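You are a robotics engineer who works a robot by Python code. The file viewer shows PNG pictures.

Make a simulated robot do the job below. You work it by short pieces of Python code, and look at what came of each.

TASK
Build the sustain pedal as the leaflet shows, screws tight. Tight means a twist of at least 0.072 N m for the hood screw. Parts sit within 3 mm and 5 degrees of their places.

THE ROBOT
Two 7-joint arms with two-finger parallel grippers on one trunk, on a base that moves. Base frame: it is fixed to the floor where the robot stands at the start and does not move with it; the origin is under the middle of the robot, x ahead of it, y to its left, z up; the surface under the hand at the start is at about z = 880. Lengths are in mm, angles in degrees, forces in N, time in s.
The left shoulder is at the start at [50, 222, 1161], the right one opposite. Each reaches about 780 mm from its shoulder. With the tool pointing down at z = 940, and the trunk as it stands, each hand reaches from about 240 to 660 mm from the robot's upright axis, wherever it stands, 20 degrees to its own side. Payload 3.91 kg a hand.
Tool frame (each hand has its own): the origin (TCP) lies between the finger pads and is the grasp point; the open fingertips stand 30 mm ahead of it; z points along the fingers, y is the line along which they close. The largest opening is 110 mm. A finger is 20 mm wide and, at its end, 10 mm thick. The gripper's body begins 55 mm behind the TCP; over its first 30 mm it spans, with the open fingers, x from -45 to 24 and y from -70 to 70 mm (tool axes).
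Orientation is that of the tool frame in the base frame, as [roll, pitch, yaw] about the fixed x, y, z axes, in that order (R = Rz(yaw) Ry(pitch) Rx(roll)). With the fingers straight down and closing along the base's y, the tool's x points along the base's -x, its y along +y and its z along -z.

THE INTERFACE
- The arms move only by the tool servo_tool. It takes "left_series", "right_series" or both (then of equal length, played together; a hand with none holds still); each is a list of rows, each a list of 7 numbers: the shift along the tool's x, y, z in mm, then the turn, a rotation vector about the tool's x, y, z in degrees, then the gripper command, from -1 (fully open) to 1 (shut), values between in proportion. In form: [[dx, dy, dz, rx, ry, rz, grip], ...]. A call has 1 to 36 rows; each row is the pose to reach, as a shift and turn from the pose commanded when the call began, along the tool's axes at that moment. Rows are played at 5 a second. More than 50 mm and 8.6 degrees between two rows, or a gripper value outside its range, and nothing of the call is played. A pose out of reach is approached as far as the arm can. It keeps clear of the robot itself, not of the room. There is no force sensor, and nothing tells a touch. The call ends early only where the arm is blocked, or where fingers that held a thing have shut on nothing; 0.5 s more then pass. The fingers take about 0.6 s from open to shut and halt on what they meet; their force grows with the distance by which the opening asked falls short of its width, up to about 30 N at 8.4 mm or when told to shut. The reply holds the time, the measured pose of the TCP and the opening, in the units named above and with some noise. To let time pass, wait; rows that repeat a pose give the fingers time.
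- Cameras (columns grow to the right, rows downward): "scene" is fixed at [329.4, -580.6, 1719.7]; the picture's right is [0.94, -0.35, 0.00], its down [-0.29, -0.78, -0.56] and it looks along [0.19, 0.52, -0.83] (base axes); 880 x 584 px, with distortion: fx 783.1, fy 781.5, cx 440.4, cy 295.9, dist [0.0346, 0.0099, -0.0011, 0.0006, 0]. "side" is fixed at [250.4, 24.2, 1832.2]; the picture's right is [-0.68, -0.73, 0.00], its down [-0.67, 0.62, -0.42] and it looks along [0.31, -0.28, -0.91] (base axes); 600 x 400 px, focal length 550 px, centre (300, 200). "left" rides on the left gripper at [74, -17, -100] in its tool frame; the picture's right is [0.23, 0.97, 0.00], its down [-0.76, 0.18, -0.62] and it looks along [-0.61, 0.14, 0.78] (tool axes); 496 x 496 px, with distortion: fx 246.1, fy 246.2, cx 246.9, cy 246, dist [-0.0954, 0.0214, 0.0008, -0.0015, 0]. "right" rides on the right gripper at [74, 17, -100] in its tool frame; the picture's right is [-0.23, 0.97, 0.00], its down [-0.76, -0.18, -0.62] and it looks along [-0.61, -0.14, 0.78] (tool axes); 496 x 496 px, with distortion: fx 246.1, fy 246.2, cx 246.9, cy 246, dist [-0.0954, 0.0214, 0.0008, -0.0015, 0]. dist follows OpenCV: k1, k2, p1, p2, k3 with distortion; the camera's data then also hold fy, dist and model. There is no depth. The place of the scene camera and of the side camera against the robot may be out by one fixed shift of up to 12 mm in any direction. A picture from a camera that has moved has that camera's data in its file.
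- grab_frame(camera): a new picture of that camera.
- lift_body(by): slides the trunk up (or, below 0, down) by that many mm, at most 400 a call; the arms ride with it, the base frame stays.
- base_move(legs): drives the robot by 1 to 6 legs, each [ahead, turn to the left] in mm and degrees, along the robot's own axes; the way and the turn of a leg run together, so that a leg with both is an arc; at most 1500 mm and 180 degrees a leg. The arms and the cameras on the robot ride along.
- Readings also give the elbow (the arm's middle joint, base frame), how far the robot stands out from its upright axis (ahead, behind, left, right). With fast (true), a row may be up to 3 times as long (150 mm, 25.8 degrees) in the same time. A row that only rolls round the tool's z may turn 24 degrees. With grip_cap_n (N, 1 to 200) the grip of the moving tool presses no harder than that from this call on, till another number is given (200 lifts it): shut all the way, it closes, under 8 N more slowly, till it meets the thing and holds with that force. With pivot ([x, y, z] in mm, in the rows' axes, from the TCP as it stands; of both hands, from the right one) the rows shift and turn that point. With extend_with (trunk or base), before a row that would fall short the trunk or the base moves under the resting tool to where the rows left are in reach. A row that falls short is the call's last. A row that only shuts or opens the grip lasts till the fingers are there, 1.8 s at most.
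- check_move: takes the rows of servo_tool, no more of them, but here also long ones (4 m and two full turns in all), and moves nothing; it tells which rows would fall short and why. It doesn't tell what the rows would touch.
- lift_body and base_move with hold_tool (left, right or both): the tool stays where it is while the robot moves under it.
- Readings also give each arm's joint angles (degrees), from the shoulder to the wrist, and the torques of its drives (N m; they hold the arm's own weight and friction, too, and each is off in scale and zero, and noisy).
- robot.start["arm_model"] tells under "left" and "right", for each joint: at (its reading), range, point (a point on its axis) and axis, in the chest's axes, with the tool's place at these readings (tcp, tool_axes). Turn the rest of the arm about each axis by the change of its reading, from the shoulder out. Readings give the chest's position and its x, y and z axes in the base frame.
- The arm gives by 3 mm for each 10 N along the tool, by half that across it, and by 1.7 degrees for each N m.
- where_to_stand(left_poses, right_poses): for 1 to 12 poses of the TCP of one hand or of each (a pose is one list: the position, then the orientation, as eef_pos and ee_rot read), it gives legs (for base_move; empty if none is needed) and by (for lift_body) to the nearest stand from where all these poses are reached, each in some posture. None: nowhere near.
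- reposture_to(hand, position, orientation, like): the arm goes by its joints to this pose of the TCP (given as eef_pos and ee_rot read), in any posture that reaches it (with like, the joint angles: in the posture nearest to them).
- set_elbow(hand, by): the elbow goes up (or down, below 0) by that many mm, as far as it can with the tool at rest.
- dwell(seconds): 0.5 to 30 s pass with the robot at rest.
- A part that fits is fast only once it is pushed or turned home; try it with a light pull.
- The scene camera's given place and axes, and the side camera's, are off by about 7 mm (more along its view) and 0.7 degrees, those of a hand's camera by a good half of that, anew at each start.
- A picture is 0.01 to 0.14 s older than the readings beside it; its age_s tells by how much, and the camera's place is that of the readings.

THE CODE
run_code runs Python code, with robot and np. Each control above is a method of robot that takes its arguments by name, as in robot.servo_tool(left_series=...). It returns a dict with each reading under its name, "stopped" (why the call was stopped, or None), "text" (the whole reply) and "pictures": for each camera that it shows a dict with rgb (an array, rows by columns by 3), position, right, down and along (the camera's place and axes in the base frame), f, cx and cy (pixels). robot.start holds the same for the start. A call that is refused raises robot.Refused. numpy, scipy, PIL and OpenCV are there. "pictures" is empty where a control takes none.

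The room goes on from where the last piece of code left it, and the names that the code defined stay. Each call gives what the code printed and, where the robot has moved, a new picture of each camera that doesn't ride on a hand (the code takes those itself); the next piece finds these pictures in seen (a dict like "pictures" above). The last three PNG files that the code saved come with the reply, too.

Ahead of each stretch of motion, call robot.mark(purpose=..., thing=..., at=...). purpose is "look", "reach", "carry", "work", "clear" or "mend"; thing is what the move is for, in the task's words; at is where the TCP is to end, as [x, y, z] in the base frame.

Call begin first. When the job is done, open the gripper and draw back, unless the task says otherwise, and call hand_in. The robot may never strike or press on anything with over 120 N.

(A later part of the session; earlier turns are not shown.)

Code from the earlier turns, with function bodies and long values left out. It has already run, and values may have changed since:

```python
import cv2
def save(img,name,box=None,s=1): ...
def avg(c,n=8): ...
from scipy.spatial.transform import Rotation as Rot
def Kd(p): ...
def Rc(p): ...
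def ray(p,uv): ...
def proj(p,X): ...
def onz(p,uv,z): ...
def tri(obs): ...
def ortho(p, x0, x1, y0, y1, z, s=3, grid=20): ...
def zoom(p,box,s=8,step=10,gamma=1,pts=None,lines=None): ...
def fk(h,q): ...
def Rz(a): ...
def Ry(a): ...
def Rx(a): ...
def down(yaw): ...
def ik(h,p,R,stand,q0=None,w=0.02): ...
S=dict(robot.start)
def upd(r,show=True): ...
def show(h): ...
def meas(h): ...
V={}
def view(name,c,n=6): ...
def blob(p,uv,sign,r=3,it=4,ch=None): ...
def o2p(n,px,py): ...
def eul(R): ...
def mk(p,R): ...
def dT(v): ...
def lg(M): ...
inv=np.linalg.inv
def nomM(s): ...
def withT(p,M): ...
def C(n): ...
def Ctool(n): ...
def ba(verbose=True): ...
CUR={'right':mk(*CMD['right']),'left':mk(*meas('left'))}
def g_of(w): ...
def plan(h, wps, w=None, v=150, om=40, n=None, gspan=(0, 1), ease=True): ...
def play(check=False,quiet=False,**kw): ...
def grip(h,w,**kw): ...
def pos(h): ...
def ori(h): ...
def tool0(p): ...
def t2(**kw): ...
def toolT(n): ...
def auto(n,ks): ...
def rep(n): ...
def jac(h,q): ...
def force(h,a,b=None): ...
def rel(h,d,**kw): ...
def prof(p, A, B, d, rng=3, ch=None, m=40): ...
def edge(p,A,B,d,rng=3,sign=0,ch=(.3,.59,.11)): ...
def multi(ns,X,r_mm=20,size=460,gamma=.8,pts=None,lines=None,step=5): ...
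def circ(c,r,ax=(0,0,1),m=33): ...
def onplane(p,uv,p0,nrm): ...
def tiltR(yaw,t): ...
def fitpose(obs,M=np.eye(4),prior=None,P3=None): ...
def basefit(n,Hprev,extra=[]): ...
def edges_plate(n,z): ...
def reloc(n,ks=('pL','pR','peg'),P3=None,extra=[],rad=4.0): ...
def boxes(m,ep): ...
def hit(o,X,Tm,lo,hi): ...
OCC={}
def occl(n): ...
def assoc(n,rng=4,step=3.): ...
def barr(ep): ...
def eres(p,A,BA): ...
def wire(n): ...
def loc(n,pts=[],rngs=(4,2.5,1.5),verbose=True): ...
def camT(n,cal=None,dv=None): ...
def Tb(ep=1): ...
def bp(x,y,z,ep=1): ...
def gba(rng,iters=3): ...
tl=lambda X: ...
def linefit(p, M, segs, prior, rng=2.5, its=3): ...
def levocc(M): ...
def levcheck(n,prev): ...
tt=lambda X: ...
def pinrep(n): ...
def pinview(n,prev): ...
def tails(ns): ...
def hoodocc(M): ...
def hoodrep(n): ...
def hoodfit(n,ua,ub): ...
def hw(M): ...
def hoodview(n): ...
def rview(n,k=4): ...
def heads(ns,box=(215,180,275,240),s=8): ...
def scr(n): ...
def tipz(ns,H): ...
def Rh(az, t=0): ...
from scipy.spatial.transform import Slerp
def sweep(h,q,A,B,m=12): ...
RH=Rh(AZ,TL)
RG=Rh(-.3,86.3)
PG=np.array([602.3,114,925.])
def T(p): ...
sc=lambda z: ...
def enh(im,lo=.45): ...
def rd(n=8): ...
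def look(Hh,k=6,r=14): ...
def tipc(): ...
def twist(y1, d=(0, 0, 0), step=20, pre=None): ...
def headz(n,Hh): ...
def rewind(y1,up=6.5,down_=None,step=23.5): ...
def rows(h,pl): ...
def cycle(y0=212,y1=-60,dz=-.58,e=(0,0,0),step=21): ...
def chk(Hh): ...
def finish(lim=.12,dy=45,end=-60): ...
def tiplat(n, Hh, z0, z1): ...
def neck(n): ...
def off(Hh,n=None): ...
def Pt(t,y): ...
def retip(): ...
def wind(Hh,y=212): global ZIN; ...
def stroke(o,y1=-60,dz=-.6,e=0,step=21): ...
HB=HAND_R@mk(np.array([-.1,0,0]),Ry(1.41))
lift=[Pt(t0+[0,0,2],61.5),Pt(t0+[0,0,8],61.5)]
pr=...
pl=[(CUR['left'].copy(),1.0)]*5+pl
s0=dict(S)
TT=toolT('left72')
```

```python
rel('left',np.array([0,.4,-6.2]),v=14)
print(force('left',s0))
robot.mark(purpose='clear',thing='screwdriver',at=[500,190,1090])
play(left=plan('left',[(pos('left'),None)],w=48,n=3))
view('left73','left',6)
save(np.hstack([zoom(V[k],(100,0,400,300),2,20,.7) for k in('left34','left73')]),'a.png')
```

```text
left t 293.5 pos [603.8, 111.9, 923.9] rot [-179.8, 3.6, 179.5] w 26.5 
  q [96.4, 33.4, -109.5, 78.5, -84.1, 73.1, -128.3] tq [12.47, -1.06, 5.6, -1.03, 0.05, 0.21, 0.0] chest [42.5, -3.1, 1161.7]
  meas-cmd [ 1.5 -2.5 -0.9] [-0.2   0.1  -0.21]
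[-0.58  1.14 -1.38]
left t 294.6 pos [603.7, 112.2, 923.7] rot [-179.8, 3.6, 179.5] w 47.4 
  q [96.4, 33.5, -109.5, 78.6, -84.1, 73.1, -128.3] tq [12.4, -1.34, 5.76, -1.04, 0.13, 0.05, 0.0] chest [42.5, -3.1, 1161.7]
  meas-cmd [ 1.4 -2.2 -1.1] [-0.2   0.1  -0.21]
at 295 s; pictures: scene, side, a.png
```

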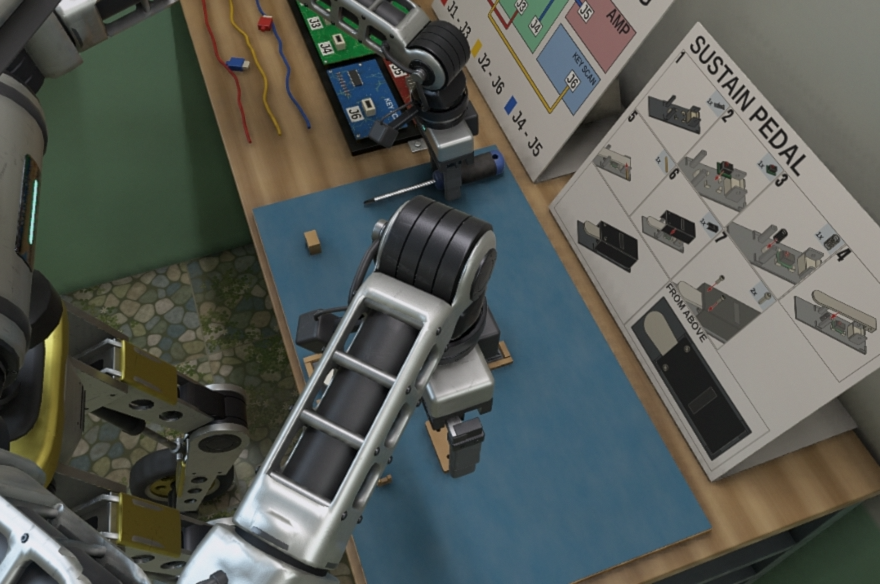

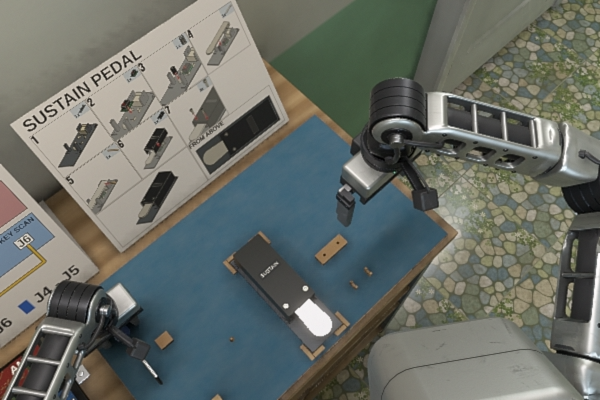

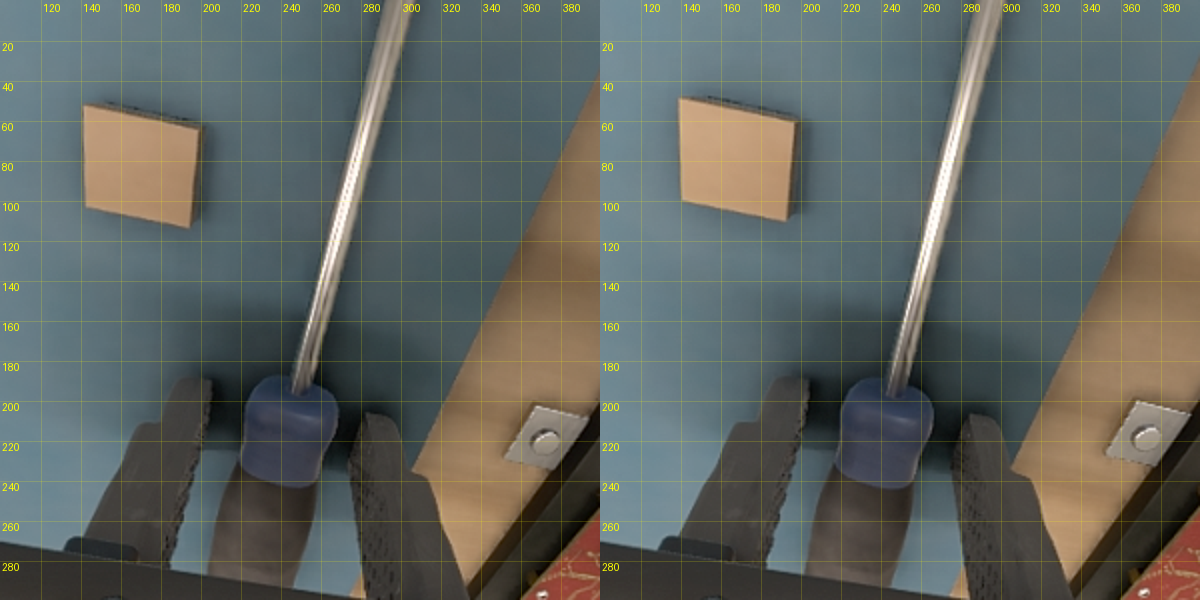

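```python
play(left=plan('left',[(pos('left')+[-2,0,40],None),([500,190,1090],down(180))],w=110,v=140,gspan=(.35,.9)))
view('left74','left',8); view('right97','right',12); view('scene57','scene',8); view('side57','side',12)
OCC['right97']=OCC['right62']; loc('right97'); rep('right97')
save(np.hstack([zoom(V[k],(0,0,496,496),1.5,0,.8) for k in('left74','right97')]),'a.png')
save(multi(['right97','side57'],np.array([460,-140,915]),125,700,gamma=.7,step=1000),'b.png')
first=robot.start['pictures']
print(list(first))
save(np.hstack([cv2.resize(first['scene']['rgb'],None,fx=.85,fy=.85),cv2.resize(V['scene57']['rgb'],None,fx=.85,fy=.85)]),'c.png')
```

```text
left t 297.1 pos [501.9, 188.1, 1090.5] rot [-179.9, 0.0, -180.0] w 109.7 
  q [119.1, 54.6, -105.0, 103.5, -71.8, 94.9, -124.3] tq [9.27, -4.57, 6.25, -1.77, 0.32, 0.12, 0.02] chest [43.7, -2.8, 1161.7]
  meas-cmd [ 1.9 -1.9  0.5] [-0.1 -0.   0. ]
right97 58 rms 0.4 dv [ 0.4   0.4   0.19  0.03  0.   -0.07]
right97 BA [ 439.64 -299.69 1130.39] [ 179.93    0.19 -179.93] -meas [-0.26  0.81 -0.71] -cam [-0.75 -0.26 -0.32] -cmd [-0.36  0.31  0.39]
['scene', 'right', 'left', 'side']
at 297 s; pictures: scene, side, a.png, b.png, c.png
```

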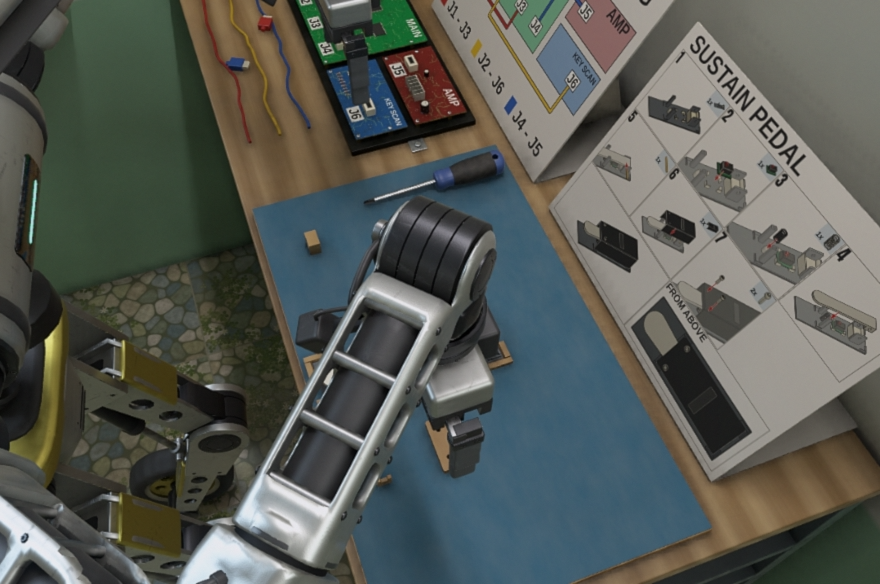

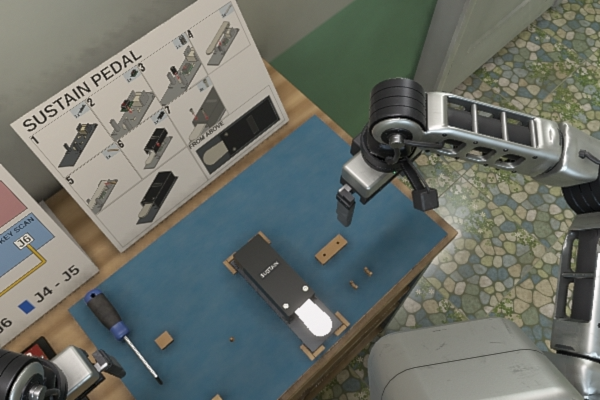

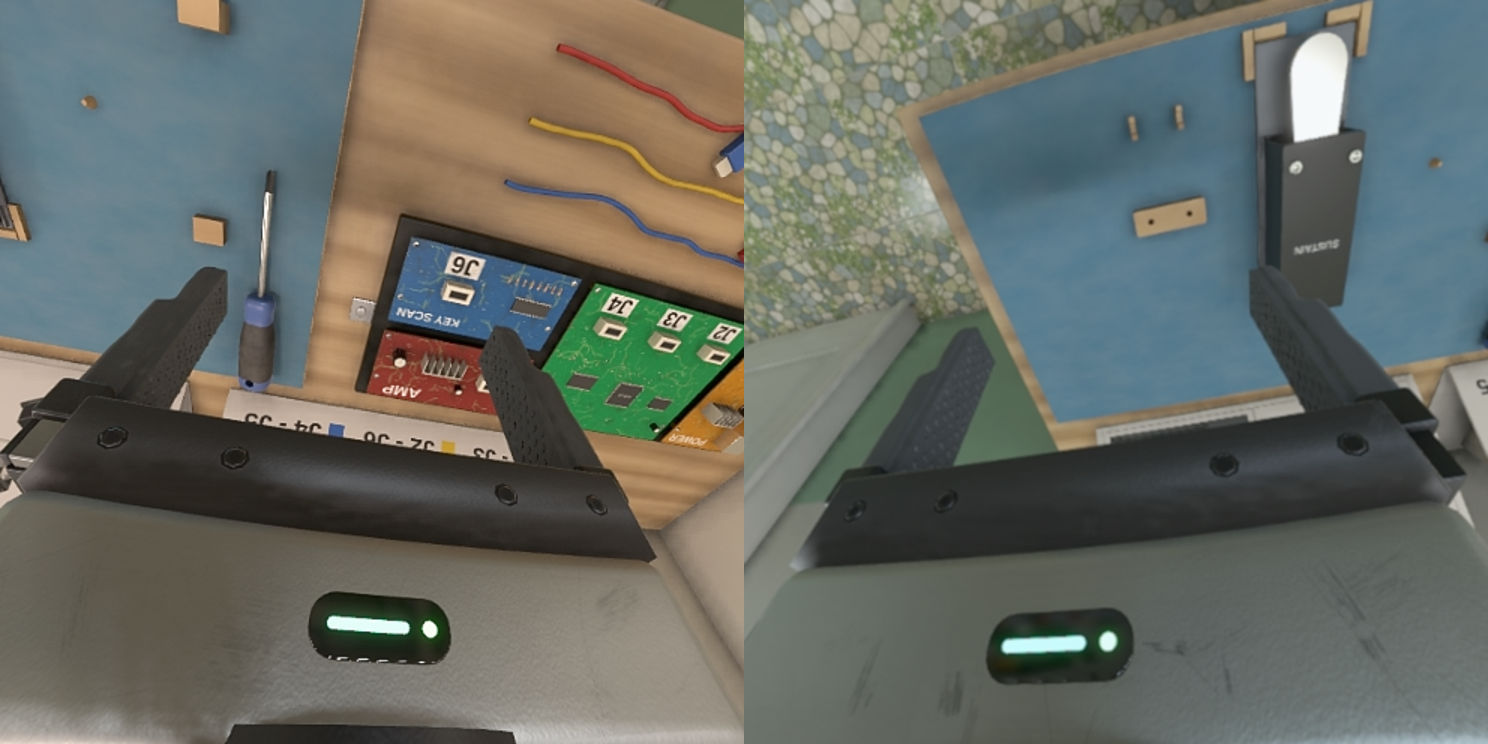

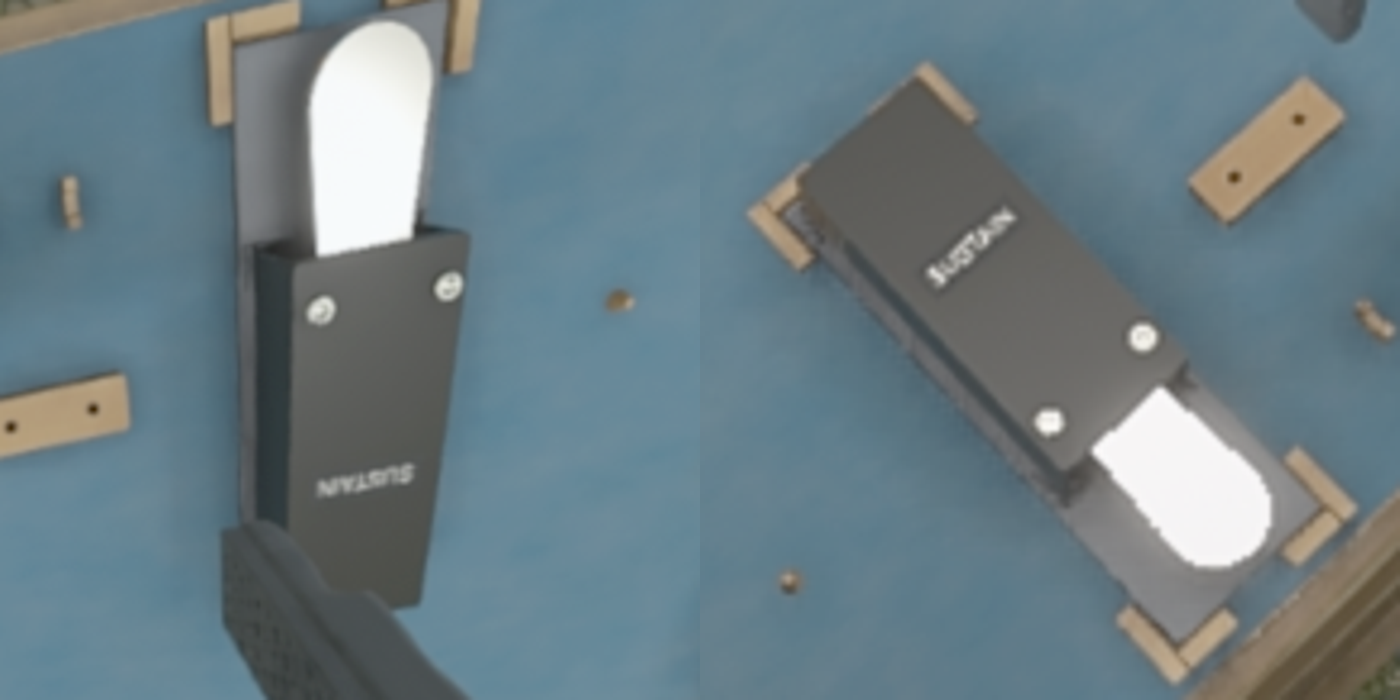

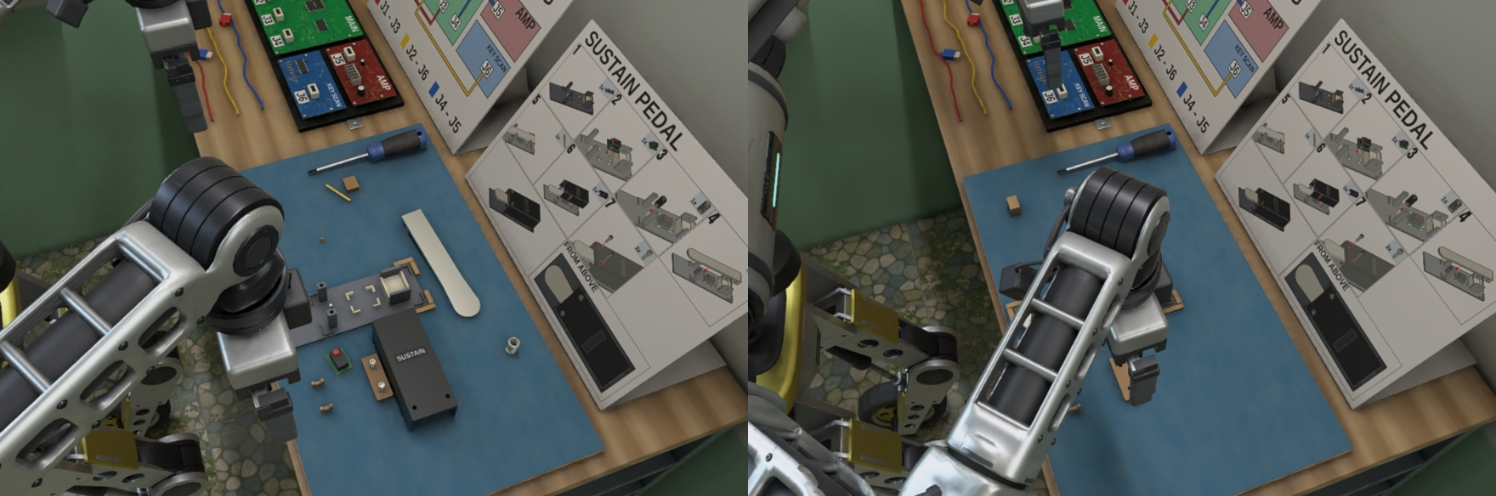

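Request:
hand_in()

```text
Handed in.
```

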